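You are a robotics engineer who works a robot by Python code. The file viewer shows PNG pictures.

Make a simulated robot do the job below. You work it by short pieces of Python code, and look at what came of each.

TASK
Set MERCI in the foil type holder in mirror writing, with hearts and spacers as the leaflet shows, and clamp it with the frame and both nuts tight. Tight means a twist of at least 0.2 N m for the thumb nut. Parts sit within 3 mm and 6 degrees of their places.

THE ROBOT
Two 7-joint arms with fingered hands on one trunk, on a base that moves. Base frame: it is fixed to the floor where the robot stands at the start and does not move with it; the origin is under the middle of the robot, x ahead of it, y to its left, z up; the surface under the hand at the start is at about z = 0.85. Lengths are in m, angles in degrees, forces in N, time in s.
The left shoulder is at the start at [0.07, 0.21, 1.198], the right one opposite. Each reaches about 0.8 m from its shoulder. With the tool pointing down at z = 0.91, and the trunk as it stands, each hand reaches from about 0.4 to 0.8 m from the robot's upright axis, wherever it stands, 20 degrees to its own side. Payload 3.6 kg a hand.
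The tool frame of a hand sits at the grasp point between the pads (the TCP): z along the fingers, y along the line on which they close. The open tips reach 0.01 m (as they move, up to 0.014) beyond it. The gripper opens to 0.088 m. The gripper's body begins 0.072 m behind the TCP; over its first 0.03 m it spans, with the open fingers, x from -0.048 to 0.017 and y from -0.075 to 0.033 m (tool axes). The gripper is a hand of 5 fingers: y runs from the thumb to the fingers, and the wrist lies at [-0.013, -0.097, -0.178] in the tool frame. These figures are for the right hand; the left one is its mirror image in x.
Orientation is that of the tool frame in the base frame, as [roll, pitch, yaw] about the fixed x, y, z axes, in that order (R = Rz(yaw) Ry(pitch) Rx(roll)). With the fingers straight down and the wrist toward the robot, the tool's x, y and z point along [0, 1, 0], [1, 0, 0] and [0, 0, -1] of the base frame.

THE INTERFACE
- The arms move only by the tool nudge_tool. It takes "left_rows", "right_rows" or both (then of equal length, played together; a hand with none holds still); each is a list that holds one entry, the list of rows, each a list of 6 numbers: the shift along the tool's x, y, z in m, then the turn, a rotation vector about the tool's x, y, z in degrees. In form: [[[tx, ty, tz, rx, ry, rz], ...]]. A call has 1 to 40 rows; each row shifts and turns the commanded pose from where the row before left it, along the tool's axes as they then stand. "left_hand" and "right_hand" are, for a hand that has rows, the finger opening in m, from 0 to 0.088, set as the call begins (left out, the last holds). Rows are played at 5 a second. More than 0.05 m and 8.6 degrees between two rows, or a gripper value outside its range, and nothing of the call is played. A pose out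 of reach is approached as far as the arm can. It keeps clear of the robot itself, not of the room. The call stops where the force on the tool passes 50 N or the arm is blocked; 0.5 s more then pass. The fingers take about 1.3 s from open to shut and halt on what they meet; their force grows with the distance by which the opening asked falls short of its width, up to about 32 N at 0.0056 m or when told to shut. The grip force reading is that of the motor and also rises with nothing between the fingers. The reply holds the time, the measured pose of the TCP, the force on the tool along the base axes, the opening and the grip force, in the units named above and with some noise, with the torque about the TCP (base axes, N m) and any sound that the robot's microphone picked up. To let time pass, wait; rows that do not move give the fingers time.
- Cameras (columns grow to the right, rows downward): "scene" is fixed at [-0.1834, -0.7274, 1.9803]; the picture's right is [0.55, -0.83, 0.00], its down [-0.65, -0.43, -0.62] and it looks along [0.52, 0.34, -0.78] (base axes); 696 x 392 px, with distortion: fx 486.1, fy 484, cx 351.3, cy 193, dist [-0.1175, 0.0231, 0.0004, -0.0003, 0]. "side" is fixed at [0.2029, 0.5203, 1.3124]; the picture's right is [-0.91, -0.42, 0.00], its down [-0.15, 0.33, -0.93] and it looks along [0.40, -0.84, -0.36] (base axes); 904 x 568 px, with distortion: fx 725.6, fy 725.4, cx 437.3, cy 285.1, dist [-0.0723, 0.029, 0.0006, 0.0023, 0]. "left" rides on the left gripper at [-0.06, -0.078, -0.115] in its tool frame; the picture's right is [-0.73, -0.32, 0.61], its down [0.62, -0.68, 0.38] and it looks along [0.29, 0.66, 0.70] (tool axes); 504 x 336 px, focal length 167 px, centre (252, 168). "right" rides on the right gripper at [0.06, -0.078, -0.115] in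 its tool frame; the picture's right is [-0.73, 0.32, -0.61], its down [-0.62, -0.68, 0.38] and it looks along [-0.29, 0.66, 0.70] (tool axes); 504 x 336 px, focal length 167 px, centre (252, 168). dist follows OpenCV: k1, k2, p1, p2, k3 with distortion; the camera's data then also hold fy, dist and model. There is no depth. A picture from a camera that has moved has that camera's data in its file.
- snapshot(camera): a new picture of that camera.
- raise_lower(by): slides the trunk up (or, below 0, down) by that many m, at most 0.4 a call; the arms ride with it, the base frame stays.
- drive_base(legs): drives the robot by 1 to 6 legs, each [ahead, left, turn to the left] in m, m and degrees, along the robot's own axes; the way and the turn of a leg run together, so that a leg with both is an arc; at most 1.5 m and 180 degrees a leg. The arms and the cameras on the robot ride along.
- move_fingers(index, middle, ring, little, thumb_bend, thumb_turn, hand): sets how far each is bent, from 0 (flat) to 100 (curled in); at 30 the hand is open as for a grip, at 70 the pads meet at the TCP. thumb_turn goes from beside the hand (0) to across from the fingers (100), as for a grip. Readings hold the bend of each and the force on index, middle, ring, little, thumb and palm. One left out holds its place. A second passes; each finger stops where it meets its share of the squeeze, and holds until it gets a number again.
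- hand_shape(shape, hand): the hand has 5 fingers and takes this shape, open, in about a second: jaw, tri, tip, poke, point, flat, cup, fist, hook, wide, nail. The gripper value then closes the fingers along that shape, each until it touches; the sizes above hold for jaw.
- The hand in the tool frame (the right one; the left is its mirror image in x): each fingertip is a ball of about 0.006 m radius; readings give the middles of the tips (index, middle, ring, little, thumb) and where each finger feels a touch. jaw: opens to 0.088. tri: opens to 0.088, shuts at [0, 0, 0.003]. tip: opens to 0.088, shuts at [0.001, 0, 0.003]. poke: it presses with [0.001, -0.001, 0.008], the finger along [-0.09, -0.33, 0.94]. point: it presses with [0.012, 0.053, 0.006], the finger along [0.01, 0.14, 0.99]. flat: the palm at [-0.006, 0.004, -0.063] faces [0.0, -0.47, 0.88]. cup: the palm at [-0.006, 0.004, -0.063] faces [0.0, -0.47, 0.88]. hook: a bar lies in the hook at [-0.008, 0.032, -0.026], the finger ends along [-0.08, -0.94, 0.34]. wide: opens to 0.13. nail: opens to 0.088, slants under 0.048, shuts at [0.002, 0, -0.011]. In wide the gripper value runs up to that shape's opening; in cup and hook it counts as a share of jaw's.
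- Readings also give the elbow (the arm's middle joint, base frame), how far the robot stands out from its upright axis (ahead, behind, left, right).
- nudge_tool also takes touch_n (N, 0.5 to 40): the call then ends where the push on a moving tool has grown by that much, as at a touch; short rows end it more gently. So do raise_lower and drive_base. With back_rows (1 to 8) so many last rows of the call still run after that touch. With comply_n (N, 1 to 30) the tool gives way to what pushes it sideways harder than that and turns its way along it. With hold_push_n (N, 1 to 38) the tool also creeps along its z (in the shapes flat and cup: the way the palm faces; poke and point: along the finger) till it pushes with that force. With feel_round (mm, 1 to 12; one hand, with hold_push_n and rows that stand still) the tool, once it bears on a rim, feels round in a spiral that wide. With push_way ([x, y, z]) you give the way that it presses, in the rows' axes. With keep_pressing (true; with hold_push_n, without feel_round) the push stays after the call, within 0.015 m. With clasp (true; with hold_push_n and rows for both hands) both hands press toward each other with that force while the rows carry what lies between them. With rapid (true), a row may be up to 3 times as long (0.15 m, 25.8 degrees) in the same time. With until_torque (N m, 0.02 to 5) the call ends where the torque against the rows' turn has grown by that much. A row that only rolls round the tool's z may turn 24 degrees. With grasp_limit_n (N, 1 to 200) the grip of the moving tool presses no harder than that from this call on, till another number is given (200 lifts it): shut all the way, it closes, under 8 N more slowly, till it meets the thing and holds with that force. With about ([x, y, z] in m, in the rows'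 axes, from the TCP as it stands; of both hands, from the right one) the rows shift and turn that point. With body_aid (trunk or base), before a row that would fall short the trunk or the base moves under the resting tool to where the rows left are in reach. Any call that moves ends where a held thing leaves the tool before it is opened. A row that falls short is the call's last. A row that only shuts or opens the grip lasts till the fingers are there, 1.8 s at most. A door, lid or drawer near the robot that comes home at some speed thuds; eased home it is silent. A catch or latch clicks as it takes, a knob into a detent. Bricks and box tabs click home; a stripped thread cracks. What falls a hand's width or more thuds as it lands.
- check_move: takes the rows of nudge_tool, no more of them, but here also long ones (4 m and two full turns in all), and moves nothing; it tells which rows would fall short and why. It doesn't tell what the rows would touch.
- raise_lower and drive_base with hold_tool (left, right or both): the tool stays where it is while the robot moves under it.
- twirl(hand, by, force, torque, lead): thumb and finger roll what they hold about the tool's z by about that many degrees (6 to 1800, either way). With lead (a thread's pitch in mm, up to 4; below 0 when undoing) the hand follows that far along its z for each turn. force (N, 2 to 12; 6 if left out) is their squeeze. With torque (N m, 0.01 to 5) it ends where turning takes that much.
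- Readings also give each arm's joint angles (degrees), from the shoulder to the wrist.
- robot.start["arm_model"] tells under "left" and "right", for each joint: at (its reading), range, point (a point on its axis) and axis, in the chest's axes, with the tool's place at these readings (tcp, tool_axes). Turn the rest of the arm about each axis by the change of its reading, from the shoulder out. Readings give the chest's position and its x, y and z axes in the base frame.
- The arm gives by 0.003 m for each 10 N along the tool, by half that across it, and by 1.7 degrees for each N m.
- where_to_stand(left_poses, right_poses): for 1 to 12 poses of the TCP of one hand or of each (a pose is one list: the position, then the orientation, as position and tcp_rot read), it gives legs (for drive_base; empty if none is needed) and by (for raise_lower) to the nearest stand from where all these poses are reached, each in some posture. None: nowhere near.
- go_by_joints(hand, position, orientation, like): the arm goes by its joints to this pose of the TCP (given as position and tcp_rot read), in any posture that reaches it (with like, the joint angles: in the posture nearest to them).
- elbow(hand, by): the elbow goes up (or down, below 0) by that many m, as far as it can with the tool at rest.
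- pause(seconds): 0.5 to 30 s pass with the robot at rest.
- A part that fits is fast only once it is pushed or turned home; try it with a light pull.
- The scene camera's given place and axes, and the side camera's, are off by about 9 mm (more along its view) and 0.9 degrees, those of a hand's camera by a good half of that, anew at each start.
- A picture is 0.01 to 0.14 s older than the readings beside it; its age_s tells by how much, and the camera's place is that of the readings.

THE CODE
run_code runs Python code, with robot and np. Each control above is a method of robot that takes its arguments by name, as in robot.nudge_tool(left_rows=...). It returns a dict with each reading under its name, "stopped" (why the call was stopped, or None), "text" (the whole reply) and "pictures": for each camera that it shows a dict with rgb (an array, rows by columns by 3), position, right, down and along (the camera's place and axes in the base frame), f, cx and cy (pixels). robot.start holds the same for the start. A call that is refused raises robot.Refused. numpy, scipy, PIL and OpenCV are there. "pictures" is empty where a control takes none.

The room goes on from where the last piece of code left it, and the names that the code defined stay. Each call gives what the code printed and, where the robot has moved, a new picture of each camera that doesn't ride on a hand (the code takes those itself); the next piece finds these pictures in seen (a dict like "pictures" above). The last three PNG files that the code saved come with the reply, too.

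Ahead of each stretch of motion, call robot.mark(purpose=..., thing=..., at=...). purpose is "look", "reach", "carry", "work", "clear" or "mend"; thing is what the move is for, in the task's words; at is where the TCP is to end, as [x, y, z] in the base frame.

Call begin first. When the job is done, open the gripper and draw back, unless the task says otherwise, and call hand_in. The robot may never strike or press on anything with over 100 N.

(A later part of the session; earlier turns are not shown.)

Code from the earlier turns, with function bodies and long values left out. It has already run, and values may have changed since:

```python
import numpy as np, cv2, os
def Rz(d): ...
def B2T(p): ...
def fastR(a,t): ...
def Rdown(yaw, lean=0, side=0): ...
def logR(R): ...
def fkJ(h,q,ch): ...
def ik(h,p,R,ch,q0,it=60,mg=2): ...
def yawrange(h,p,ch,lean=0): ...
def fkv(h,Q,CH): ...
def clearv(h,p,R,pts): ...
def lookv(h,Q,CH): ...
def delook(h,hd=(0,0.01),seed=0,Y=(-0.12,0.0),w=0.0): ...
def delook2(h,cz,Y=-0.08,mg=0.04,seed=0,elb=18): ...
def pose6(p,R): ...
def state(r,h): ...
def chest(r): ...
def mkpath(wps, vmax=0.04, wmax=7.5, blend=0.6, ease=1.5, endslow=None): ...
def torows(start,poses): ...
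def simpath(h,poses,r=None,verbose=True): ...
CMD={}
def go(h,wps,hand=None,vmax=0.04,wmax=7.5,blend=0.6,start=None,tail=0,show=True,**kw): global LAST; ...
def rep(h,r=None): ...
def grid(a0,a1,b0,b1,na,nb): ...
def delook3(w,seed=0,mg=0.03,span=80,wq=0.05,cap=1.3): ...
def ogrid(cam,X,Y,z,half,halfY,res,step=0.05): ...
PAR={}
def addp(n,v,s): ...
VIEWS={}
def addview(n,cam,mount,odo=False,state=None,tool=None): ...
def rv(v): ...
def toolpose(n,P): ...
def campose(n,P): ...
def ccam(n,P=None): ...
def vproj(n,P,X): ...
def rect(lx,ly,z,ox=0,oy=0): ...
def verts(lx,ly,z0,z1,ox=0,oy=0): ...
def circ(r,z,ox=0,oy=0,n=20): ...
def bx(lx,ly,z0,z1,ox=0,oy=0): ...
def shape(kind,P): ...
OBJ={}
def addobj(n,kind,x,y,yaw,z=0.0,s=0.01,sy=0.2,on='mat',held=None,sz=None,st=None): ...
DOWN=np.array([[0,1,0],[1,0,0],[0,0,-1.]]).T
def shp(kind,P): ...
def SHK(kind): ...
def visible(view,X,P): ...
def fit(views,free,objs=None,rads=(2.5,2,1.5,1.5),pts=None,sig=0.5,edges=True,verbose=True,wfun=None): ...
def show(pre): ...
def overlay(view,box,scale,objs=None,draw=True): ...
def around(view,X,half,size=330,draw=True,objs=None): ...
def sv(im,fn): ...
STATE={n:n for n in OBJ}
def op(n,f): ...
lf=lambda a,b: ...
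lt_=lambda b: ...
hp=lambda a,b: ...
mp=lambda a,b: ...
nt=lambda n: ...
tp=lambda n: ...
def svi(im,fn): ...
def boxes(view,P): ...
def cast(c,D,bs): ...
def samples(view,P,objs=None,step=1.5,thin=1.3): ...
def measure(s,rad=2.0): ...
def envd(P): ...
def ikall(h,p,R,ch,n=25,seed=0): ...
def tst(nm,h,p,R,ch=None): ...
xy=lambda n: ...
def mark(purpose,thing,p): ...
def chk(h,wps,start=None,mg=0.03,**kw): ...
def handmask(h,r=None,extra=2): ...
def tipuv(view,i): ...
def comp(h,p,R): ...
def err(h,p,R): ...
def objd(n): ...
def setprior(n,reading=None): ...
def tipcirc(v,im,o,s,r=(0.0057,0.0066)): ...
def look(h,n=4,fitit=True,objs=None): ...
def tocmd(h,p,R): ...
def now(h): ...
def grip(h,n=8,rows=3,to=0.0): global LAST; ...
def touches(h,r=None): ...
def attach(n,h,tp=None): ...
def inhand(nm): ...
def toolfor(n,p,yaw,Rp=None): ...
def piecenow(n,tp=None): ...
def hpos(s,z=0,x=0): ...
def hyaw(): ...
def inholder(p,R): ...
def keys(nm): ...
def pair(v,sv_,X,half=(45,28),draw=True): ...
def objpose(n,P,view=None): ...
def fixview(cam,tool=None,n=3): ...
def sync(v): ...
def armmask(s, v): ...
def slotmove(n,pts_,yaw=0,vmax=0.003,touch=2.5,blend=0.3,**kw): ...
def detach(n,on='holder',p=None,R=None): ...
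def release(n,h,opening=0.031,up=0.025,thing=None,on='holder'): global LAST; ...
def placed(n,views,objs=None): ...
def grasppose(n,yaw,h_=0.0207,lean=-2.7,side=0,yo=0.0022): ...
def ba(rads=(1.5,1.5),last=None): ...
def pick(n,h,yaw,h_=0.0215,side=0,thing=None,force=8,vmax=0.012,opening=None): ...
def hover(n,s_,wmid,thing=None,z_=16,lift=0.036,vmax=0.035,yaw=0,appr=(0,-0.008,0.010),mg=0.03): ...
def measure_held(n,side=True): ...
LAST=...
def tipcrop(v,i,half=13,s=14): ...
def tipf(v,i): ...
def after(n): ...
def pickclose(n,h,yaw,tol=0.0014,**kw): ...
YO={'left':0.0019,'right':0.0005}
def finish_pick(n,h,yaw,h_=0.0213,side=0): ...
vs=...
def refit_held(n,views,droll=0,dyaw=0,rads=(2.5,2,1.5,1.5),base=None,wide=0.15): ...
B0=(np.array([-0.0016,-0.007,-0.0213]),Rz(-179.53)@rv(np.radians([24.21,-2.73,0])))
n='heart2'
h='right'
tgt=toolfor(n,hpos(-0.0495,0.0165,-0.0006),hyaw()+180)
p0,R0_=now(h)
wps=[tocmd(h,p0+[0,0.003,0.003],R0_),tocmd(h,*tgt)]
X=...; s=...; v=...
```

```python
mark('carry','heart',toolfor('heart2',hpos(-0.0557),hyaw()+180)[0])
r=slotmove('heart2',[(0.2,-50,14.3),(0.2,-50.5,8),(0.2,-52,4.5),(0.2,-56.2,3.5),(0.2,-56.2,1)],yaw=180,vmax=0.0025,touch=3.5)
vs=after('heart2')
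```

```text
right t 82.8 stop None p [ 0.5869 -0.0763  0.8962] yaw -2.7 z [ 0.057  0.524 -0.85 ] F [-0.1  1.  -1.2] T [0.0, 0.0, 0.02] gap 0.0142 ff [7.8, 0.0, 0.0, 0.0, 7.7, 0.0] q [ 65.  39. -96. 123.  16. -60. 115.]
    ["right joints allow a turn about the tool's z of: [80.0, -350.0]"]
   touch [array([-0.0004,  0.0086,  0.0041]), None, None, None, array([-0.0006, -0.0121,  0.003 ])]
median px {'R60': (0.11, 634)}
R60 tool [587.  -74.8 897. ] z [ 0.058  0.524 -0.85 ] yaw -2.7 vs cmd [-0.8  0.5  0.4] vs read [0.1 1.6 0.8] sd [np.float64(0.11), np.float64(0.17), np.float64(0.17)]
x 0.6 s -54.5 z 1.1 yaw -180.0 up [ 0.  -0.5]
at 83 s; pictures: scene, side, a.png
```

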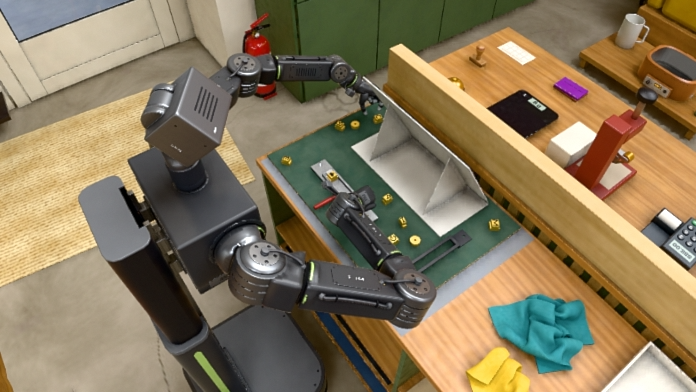

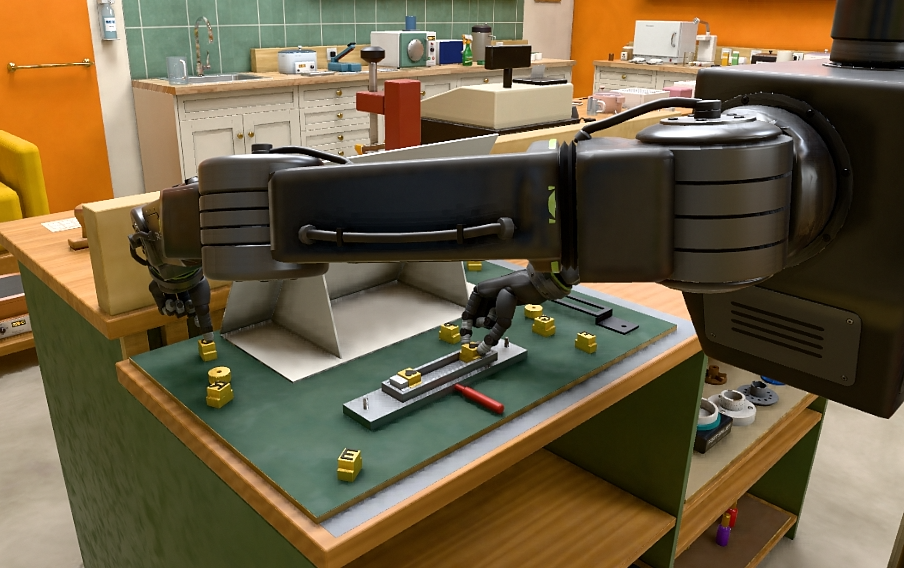

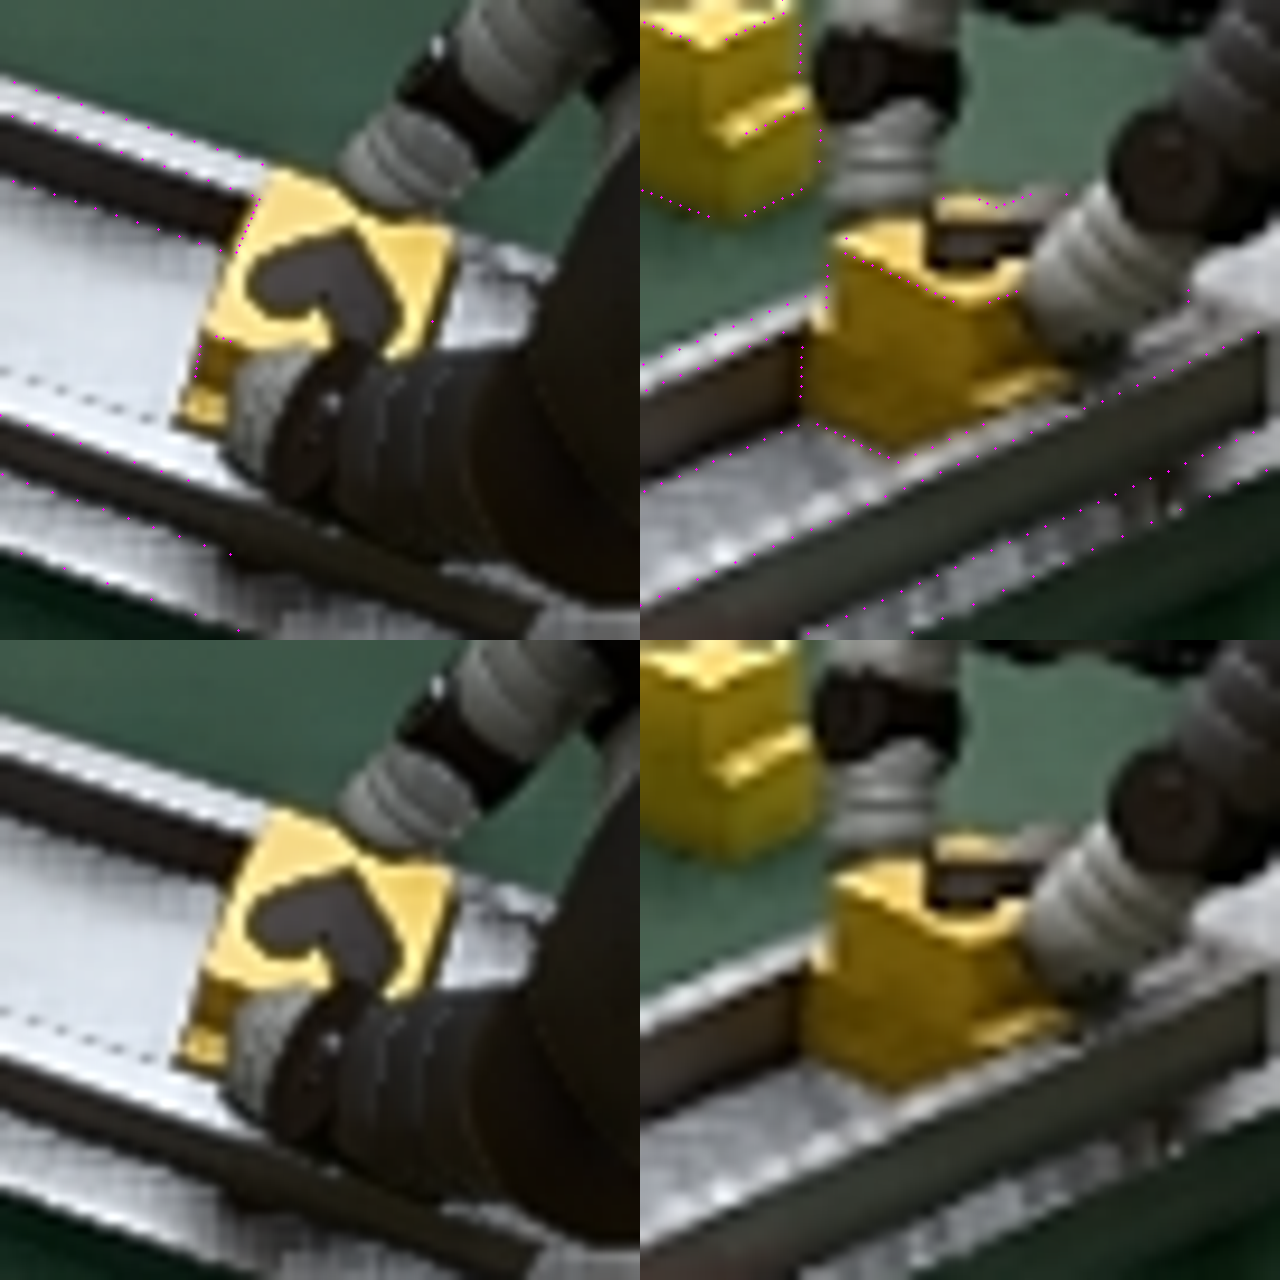

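```python
release('heart2','right',thing='heart')
v=look('right');s=fixview('side');placed('heart2',[v,s],['sp2','heart1','sp1'])
X=hpos(-0.06,0.012);svi(np.vstack([pair(v,s,X,half=(34,26)),pair(v,s,X,half=(34,26),draw=False)]),'a.png')
gp,gR=grasppose('I',objd('I'),0.0213,side=8,yo=0.0012);pre=gp+[-0.003,0,0.03]
wps=[(np.array([0.605,-0.12,0.935]),Rdown(22,-2.7,22)),tocmd('right',pre,gR)]
if chk('right',wps,mg=0.025):
    mark('reach','letter I',gp);go('right',wps,hand=0.036,tail=2);print(B2T(LAST['right_elbow']))
    v=look('right');ba();show(('I.','w.','m.right','z0','holder','h.'));svi(overlay(v,(0,0,504,336),3),'b.png')
```

```text
right t 85.1 stop None p [ 0.5885 -0.0739  0.92  ] yaw -2.7 z [ 0.057  0.524 -0.85 ] F [-0.   0.1  0.6] T [-0.01, -0.01, -0.01] gap 0.0315 ff [0.0, 0.0, 0.0, 0.1, 0.0, 0.0] q [ 68.  39. -94. 125.  20. -62. 114.]
    ["right joints allow a turn about the tool's z of: [80.0, -360.0]"]
median px {'R63': (0.12, 615)}
R63 tool [587.7 -74.6 921.1] z [ 0.058  0.523 -0.85 ] yaw -2.7 vs cmd [-0.1  0.6 -0.5] vs read [-0.8 -0.7  1.1] sd [np.float64(0.13), np.float64(0.17), np.float64(0.2)]
median px {'R63': (0.11, 55), 'S64': (0.25, 86)}
heart2 x 1.3 s -54.1 z -0.0 yaw -179.7 up [0. 0.] sd 0.27
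sp2 x 1.2 s -72.8 z -0.0 yaw -0.3 up [0. 0.] sd 0.5
heart1 x 0.7 s 55.5 z -0.0 yaw -179.6 up [0. 0.] sd 0.13
sp1 x 0.8 s 70.3 z -0.0 yaw 0.2 up [0. 0.] sd 0.32
min clear 0.042 at 12 of 13 max err 0.0003 q end [  84.   44. -102.   86.  123.  -48.  -49.]
in reach rows 13
right t 88.4 stop None p [ 0.6547 -0.2029  0.9129] yaw 75.6 z [-0.122  0.079 -0.989] F [-0.2 -0.5  0.3] T [0.03, -0.03, -0.01] gap 0.0359 ff [0.1, 0.1, 0.0, 0.0, 0.0, 0.0] q [ 82.  44. -99.  87. 120. -49. -47.]
    ["right joints allow a turn about the tool's z of: [30.0, -40.0]"]
[ 0.4367879  -0.48798068  1.1645    ]
median px {'R65': (0.21, 913)}
R65 tool [ 655.7 -203.4  912.9] z [-0.125  0.079 -0.989] yaw 75.6 vs cmd [0.5 0.8 0.2] vs read [ 1.  -0.6 -0. ] sd [np.float64(0.07), np.float64(0.05), np.float64(0.11)]
{'m.right.0': (-2.8, 0.24), 'm.right.1': (3.5, 0.27), 'm.right.2': (-3.3, 0.44), 'm.right.3': (-0.32, 0.03), 'm.right.4': (0.54, 0.04), 'm.right.5': (0.0, 0.04), 'z0': (860.6, 0.48), 'h.W': (52.2, 0.09), 'h.L': (271.6, 0.24), 'h.H': (12.1, 0.07), 'h.Hw': (11.9, 0.07), 'h.Wo': (38.4, 0.08), 'h.Lo': (164.9, 0.23), 'h.Wi': (29.4, 0.11), 'h.Li': (156.2, 0.24), 'h.pitch': (238.0, 4.0), 'h.sh': (14.0, 4.0), 'w.sp': (12.3, 0.09), 'w.heart': (20.0, 0.11), 'w.M': (24.1, 0.38), 'w.E': (17.2, 0.27), 'w.R': (19.8, 0.28), 'w.C': (18.0, 0.23), 'w.I': (11.9, 0.07), 'w.P': (16.1, 0.09), 'w.G': (21.1, 0.11), 'w.F': (15.0, 0.08), 'holder.x': (586.5, 0.24), 'holder.y': (-17.2, 0.22), 'holder.a': (-0.38, 0.05), 'I.x': (657.4, 0.24), 'I.y': (-204.6, 0.22), 'I.a': (76.23, 0.26)}
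at 88 s; pictures: scene, side, a.png, b.png
```

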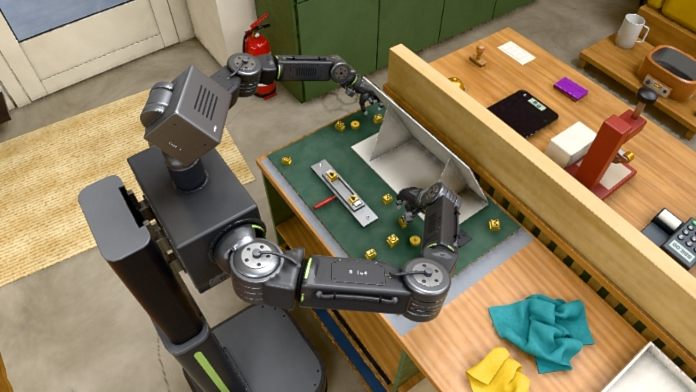

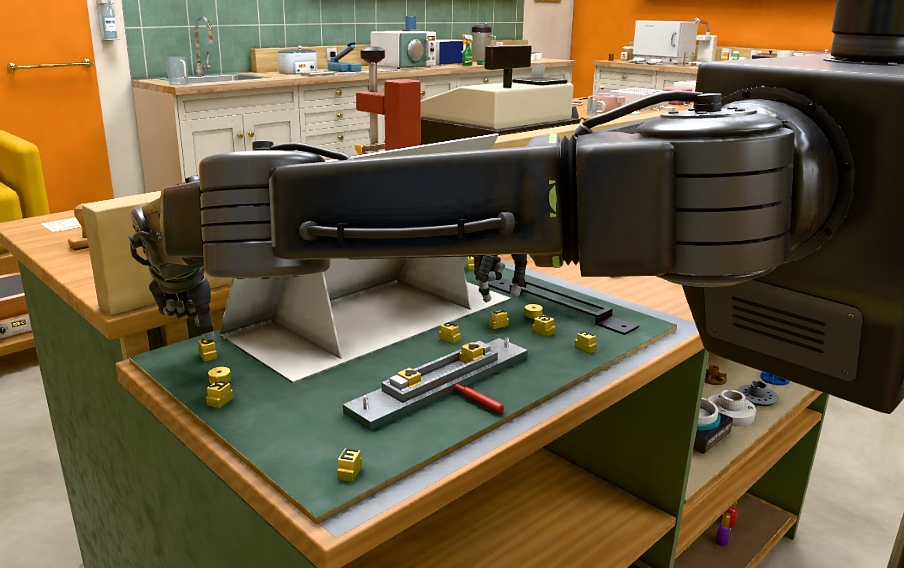

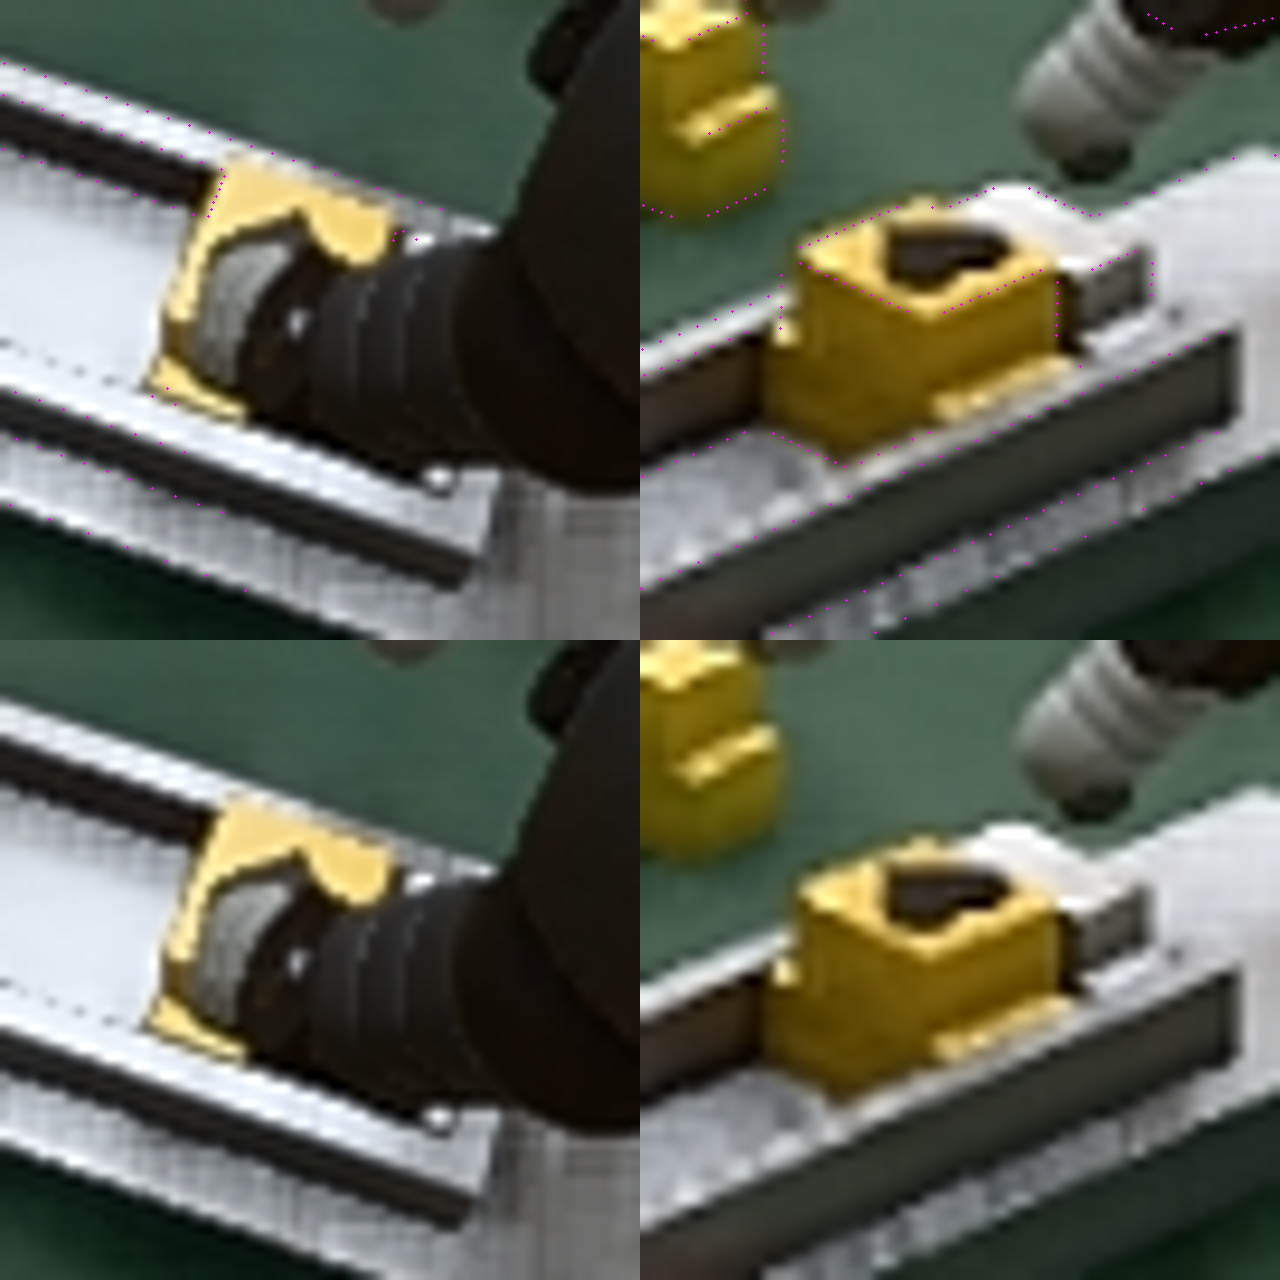

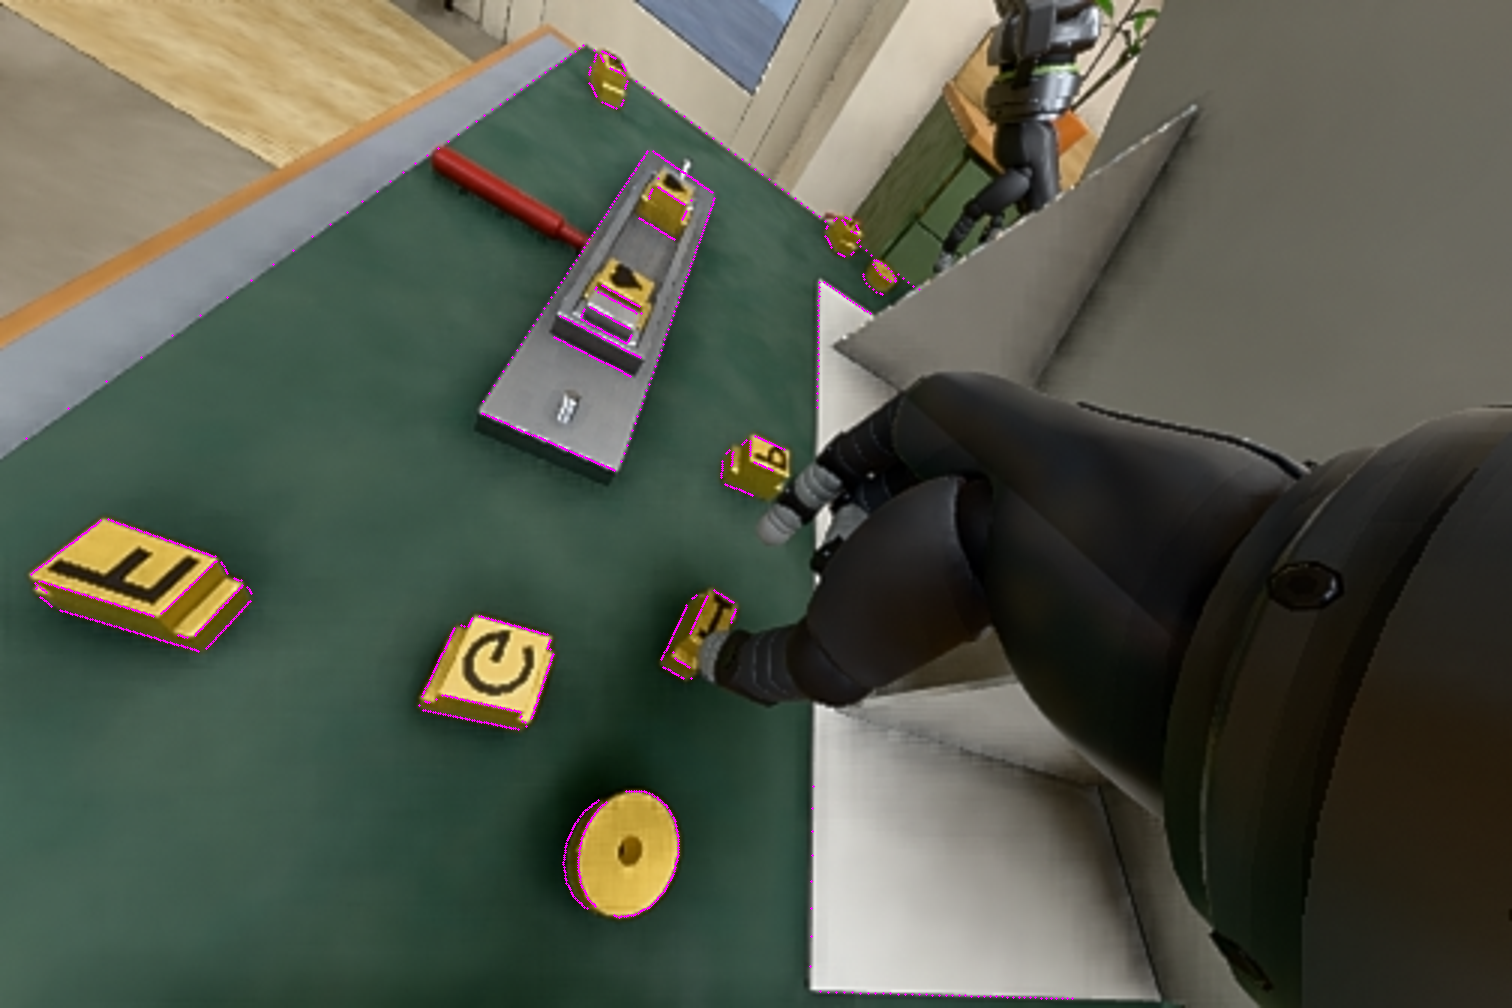

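```python
def orthoP(v,n,half=0.018,z=None):
    p,R=objpose(n,PAR);g=np.linspace(half,-half,360);A,B=np.meshgrid(g,g,indexing='ij')
    X=p+A[...,None]*R[:,0]+B[...,None]*R[:,1]+[0,0,z or PAR['t.H']]
    uv=(vproj(v,PAR,X.reshape(-1,3))-0.5).astype(np.float32).reshape(360,360,2)
    return cv2.remap(VIEWS[v]['cam']['rgb'],uv[...,0],uv[...,1],cv2.INTER_CUBIC)
svi(np.vstack([np.hstack([orthoP(v_,'I') for v_ in('L11','L12','L14','R36')]),np.hstack([orthoP('L1','M'),orthoP('S1','R'),orthoP('R40','R'),orthoP('S1','E')])]),'a.png')
_gp=grasppose
def pick(n,h,yaw,h_=0.0213,side=0,thing=None,vmax=0.012,opening=None):
    gp,gR=grasppose(n,yaw,h_,side=side,yo=YO[h])
    mark('reach',thing or n,gp)
    go(h,[tocmd(h,gp+[0,0,0.013],gR),tocmd(h,gp,gR)],vmax=vmax,blend=0.5,tail=1,hand=opening)
    v=look(h,objs=[o for k,o in STATE.items() if not OBJ[o]['held']])
    e=now(h)[0]-gp;print('   grasp error mm (tool axes)',(gR.T@e*1000).round(1))
    return v,e
YO['right']=0.0012
ok=pickclose('I','right',objd('I'),h_=0.0213,side=8,thing='letter I',tol=0.0016)
```

```text
right t 89.5 stop None p [ 0.6571 -0.2039  0.8811] yaw 76.1 z [-0.126  0.077 -0.989] F [-0.5 -0.4  0.7] T [0.0, 0.02, -0.02] gap 0.0359 ff [0.0, 0.0, 0.0, 0.0, 0.0, 0.0] q [  80.   42. -101.   83.  122.  -47.  -52.]
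    ["right joints allow a turn about the tool's z of: [20.0, -40.0]"]
median px {'R66': (0.21, 958)}
R66 tool [ 657.8 -203.   881.6] z [-0.128  0.079 -0.989] yaw 76.0 vs cmd [ 0.3  1.5 -0.3] vs read [0.6 1.  0.5] sd [np.float64(0.05), np.float64(0.05), np.float64(0.08)]
   grasp error mm (tool axes) [0.4 0.6 0.4]
right t 91.5 stop None p [ 0.657 -0.204  0.881] yaw 76.1 z [-0.125  0.077 -0.989] F [ 0.1  0.3 -0.3] T [0.0, 0.01, -0.01] gap 0.0175 ff [7.1, 0.1, 0.1, 0.0, 7.1, 0.0] q [  80.   42. -101.   83.  122.  -47.  -52.]
    ["right joints allow a turn about the tool's z of: [20.0, -40.0]"]
   tips [0.0002, 0.0144, 0.0026] [0.0007, -0.015, 0.0022] grip 7.9 mean [-0.07, -0.11, -0.01]
   touch mid in piece frame mm [ 1.3  0.5 18.8] span 21.4
{'I_h67.x': (-1.4, 0.0), 'I_h67.y': (-3.0, 0.0), 'I_h67.a': (-0.2, 0.0), 'I_h67.z': (-20.8, 0.0), 'I_h67.rx': (-8.23, 0.0), 'I_h67.ry': (2.62, 0.0)}
median px {'R68': (0.21, 911)}
R68 tool [ 657.8 -203.   881.5] z [-0.127  0.078 -0.989] yaw 76.0 vs cmd [ 0.3  1.4 -0.4] vs read [0.7 0.9 0.5] sd [np.float64(0.05), np.float64(0.06), np.float64(0.09)]
at 92 s; pictures: scene, side, a.png, g.png
```

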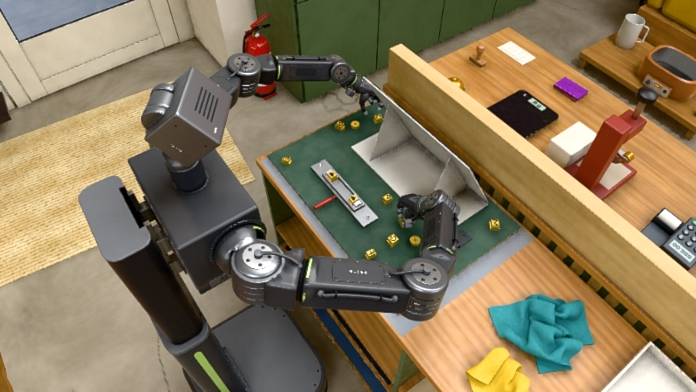

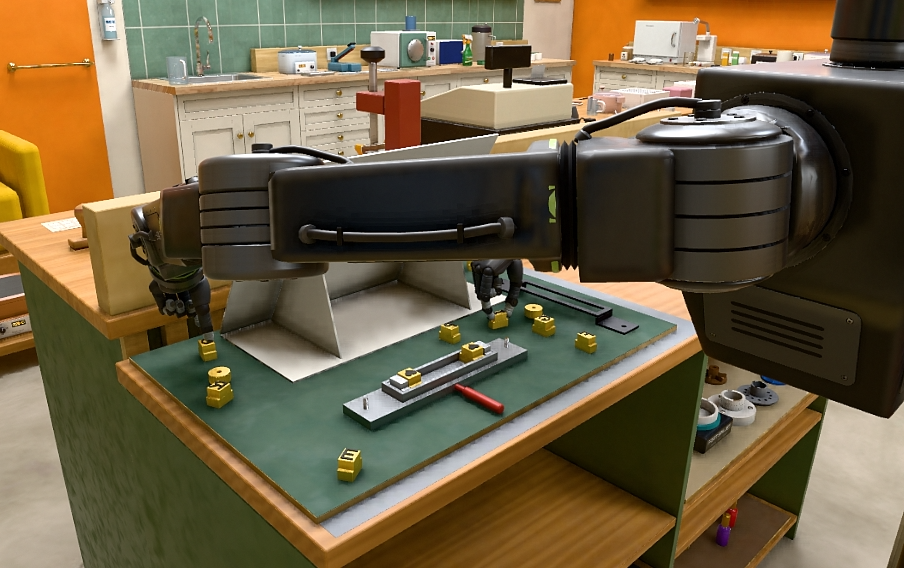

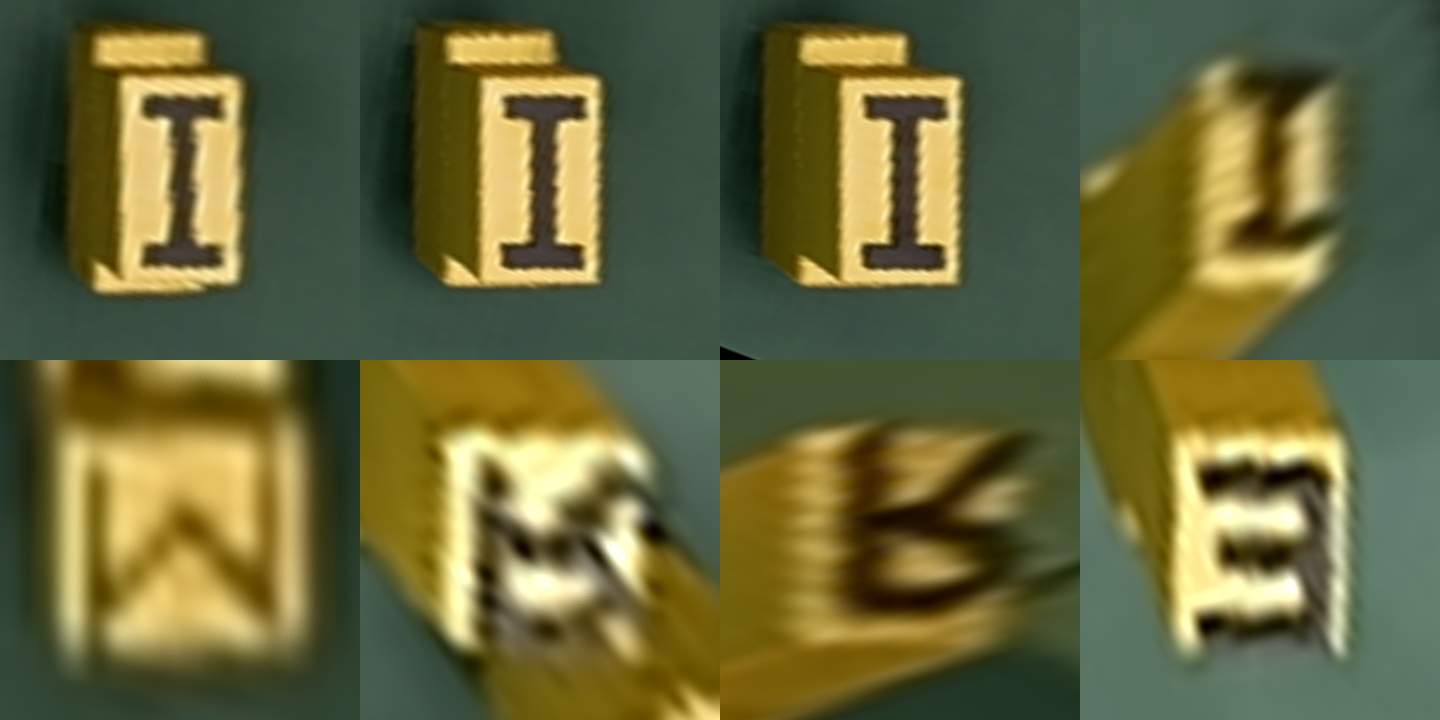

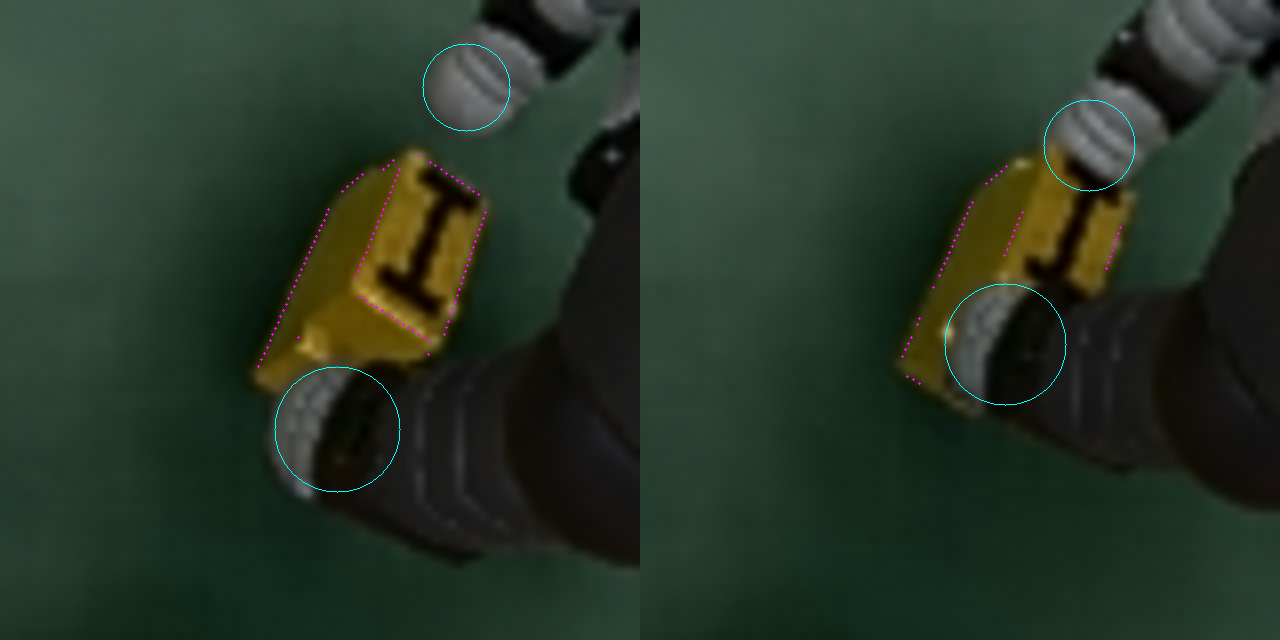

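```python
def runposes(h,poses,hand=None,tail=2,mg=0.03,check=True,**kw):
    global LAST
    s=CMD[h];rows=torows(s,poses)+[[0.]*6]*tail
    if check:
        qs,cl,er=simpath(h,poses);c=robot.check_move(**{h+'_rows':[rows]})
        if 'every row is in reach' not in c['text'] or cl.min()<mg: print('NOT RUN',c['text'],cl.round(3));return None
    a={h+'_rows':[rows]}
    if hand is not None: a[h+'_hand']=hand
    LAST=robot.nudge_tool(**a,**kw);CMD[h]=poses[-1] if LAST['stopped'] is None else state(LAST,h);rep(h);return LAST
def hover(n,s_,wmid,thing=None,z_=16,lift=0.045,vmax=0.035,yaw=180,top=30,mg=0.03,liftv=None,x_=0,wmax=7.5):
    h=OBJ[STATE[n]]['held'];tgt=toolfor(n,hpos(s_/1000,z_/1000,x_/1000),hyaw()+yaw);p0,R0_=now(h)
    ab=tocmd(h,tgt[0]+[0,0,(top-z_)/1000],tgt[1])
    first=[tocmd(h,p0+v_,R0_) for v_ in (liftv or [[0,0,lift]])]
    poses=mkpath([CMD[h]]+first+[tocmd(h,*w) for w in wmid]+[ab],vmax,wmax,0.5)
    poses+=mkpath([ab,tocmd(h,*tgt)],0.007,3,0.3)
    mark('carry',thing or n,tgt[0])
    if runposes(h,poses,mg=mg) is None: return None
    print('   touch',touches(h),'mean F',LAST.get(h+'_mean force'))
    v=look(h);s=fixview('side',{h:v});armmask(s,v);print('before',inholder(*piecenow(n)))
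    refit_held(n,[v,s],0,rads=(2,1.5,1.5),wide=0.04)
    X=piecenow(n)[0]+[0,0,0.008];svi(np.vstack([pair(v,s,X,half=(34,26)),pair(v,s,X,half=(34,26),draw=False)]),'a.png')
    return v,s
vs=hover('I',-33,[(np.array([0.615,-0.12,0.932]),Rdown(30,-2.7,8))],thing='letter I',yaw=0)
```

```text
min clear 0.037 at 0 of 16 max err 0.0004 q end [  85.   20. -107.  117.   35.  -79.  112.]
right t 95.2 stop None p [ 0.5862 -0.0507  0.9106] yaw -0.4 z [ 0.049  0.139 -0.989] F [ 0.  -0.1 -1.4] T [-0.03, 0.01, -0.01] gap 0.0174 ff [6.9, 0.1, 0.0, 0.0, 6.8, 0.0] q [  92.   17. -115.  117.   38.  -74.  120.]
    ["right joints allow a turn about the tool's z of: [110.0, -260.0]"]
   touch [array([0.0002, 0.0105, 0.0039]), None, None, None, array([-0.0009, -0.0108,  0.0016])] mean F [-0.17, 0.02, -0.67]
median px {'R69': (0.12, 658)}
R69 tool [585.4 -50.6 909.4] z [ 0.05   0.138 -0.989] yaw -0.4 vs cmd [-1.   1.1 -0.7] vs read [-0.8  0.1 -1.2] sd [np.float64(0.09), np.float64(0.1), np.float64(0.15)]
before x -1.2 s -33.5 z 15.7 yaw -0.1 up [-0.2  0.3]
median px {'R69': (0.13, 24), 'S70': (0.28, 16)}
{'I_h67.x': (-2.6, 0.42), 'I_h67.y': (-3.0, 0.25), 'I_h67.a': (0.21, 1.26), 'I_h67.z': (-21.2, 0.36), 'I_h67.rx': (-6.66, 0.68), 'I_h67.ry': (2.43, 1.82)}
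    x -2.5 s -33.4 z 15.2 yaw 0.3 up [-0.4 -1.3]
at 95 s; pictures: scene, side, a.png
```

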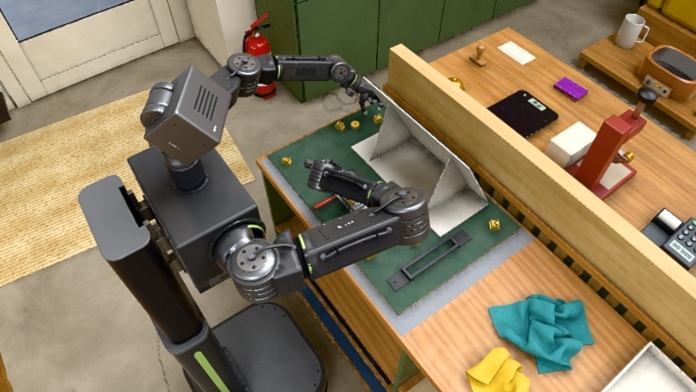

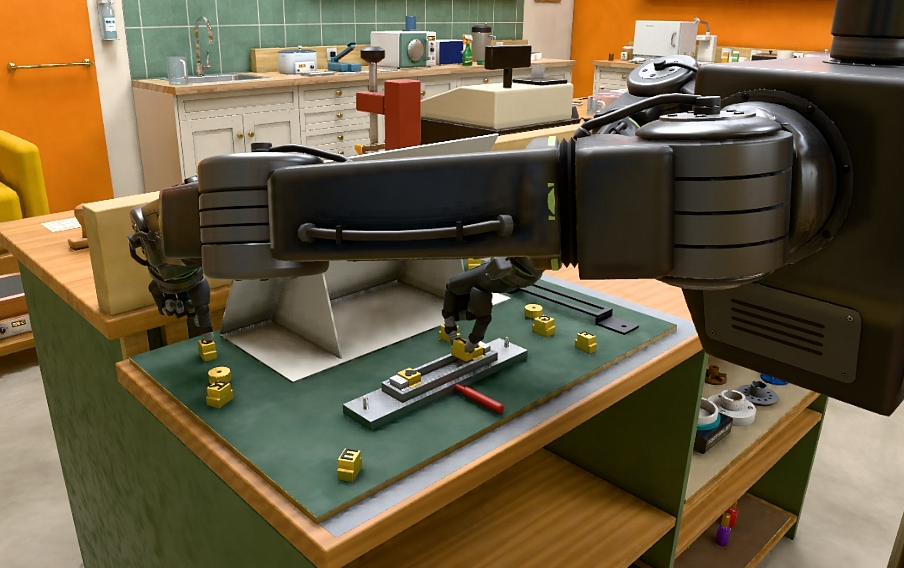

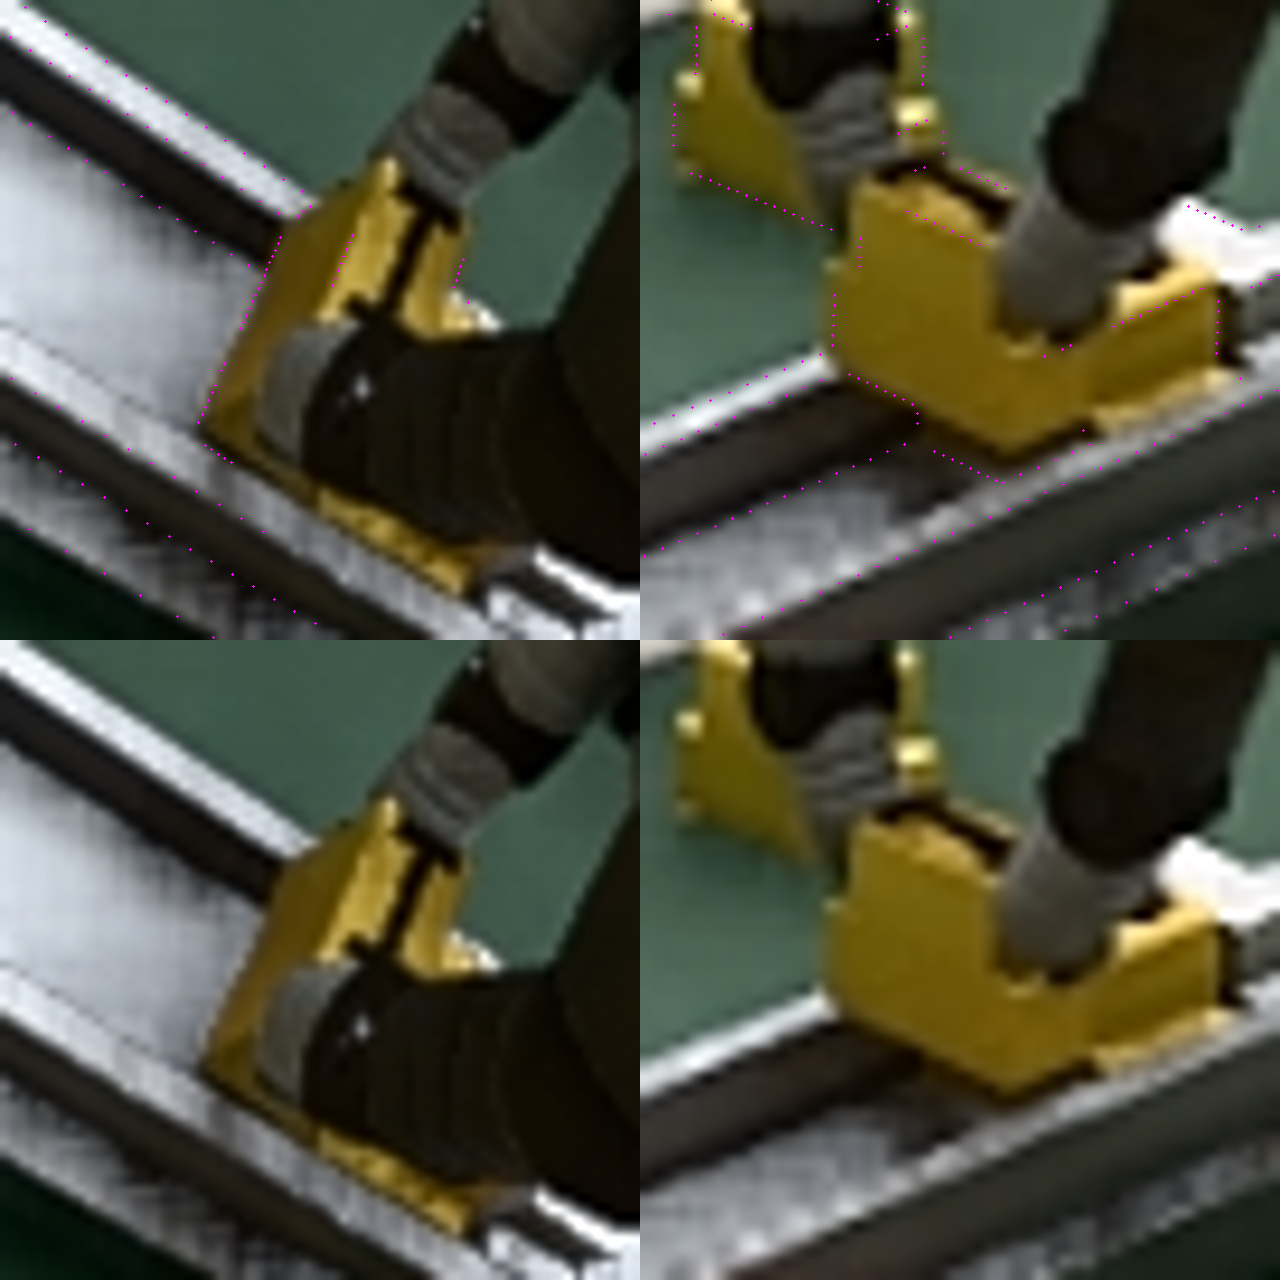

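```python
def fixx(n,w=0.75):
    nm=STATE[n];h=OBJ[nm]['held'];t=touches(h);pl,Rl=inhand(nm);q=Rl.T@(DOWN@((t[0]+t[4])/2)-pl);d=Rl[:,0]*q[0]*w
    PAR[nm+'.x']+=d[0];PAR[nm+'.y']+=d[1];PAR[nm+'.z']+=d[2];print('touch mid',(q*1000).round(1),'->',inholder(*piecenow(n)))
fixx('I')
mark('carry','letter I',toolfor('I',hpos(-0.040),hyaw())[0])
r=slotmove('I',[(0.2,-33.5,14.2),(0.2,-34,8),(0.2,-36,3.5),(0.2,-41.3,2.5),(0.2,-41.3,0.8)],yaw=0,vmax=0.0025,touch=3.5,tail=2)
print(LAST.get('right_mean force'));vs=after('I')
```

```text
touch mid [ 1.7  0.5 18.8] -> x -1.2 s -33.4 z 15.2 yaw 0.3 up [-0.4 -1.3]
right t 97.6 stop None p [ 0.5871 -0.0568  0.8955] yaw -0.9 z [ 0.045  0.118 -0.992] F [-0.6  2.8  1.2] T [0.03, -0.04, 0.05] gap 0.0169 ff [7.1, 0.1, 0.1, 0.0, 7.5, 0.0] q [  93.   15. -119.  116.   37.  -72.  122.]
    ["right joints allow a turn about the tool's z of: [110.0, -270.0]"]
   touch [array([0.0001, 0.0094, 0.0024]), None, None, None, array([ 0.0016, -0.0115,  0.0022])]
[0.48, 2.77, 0.24]
median px {'R71': (0.11, 599)}
R71 tool [586.4 -57.3 895.6] z [ 0.046  0.118 -0.992] yaw -0.8 vs cmd [-1.4  1.8 -0.1] vs read [-0.7 -0.5  0.1] sd [np.float64(0.1), np.float64(0.1), np.float64(0.15)]
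x -0.2 s -40.5 z 1.4 yaw -0.1 up [-0.2 -0.1]
at 98 s; pictures: scene, side, a.png
```

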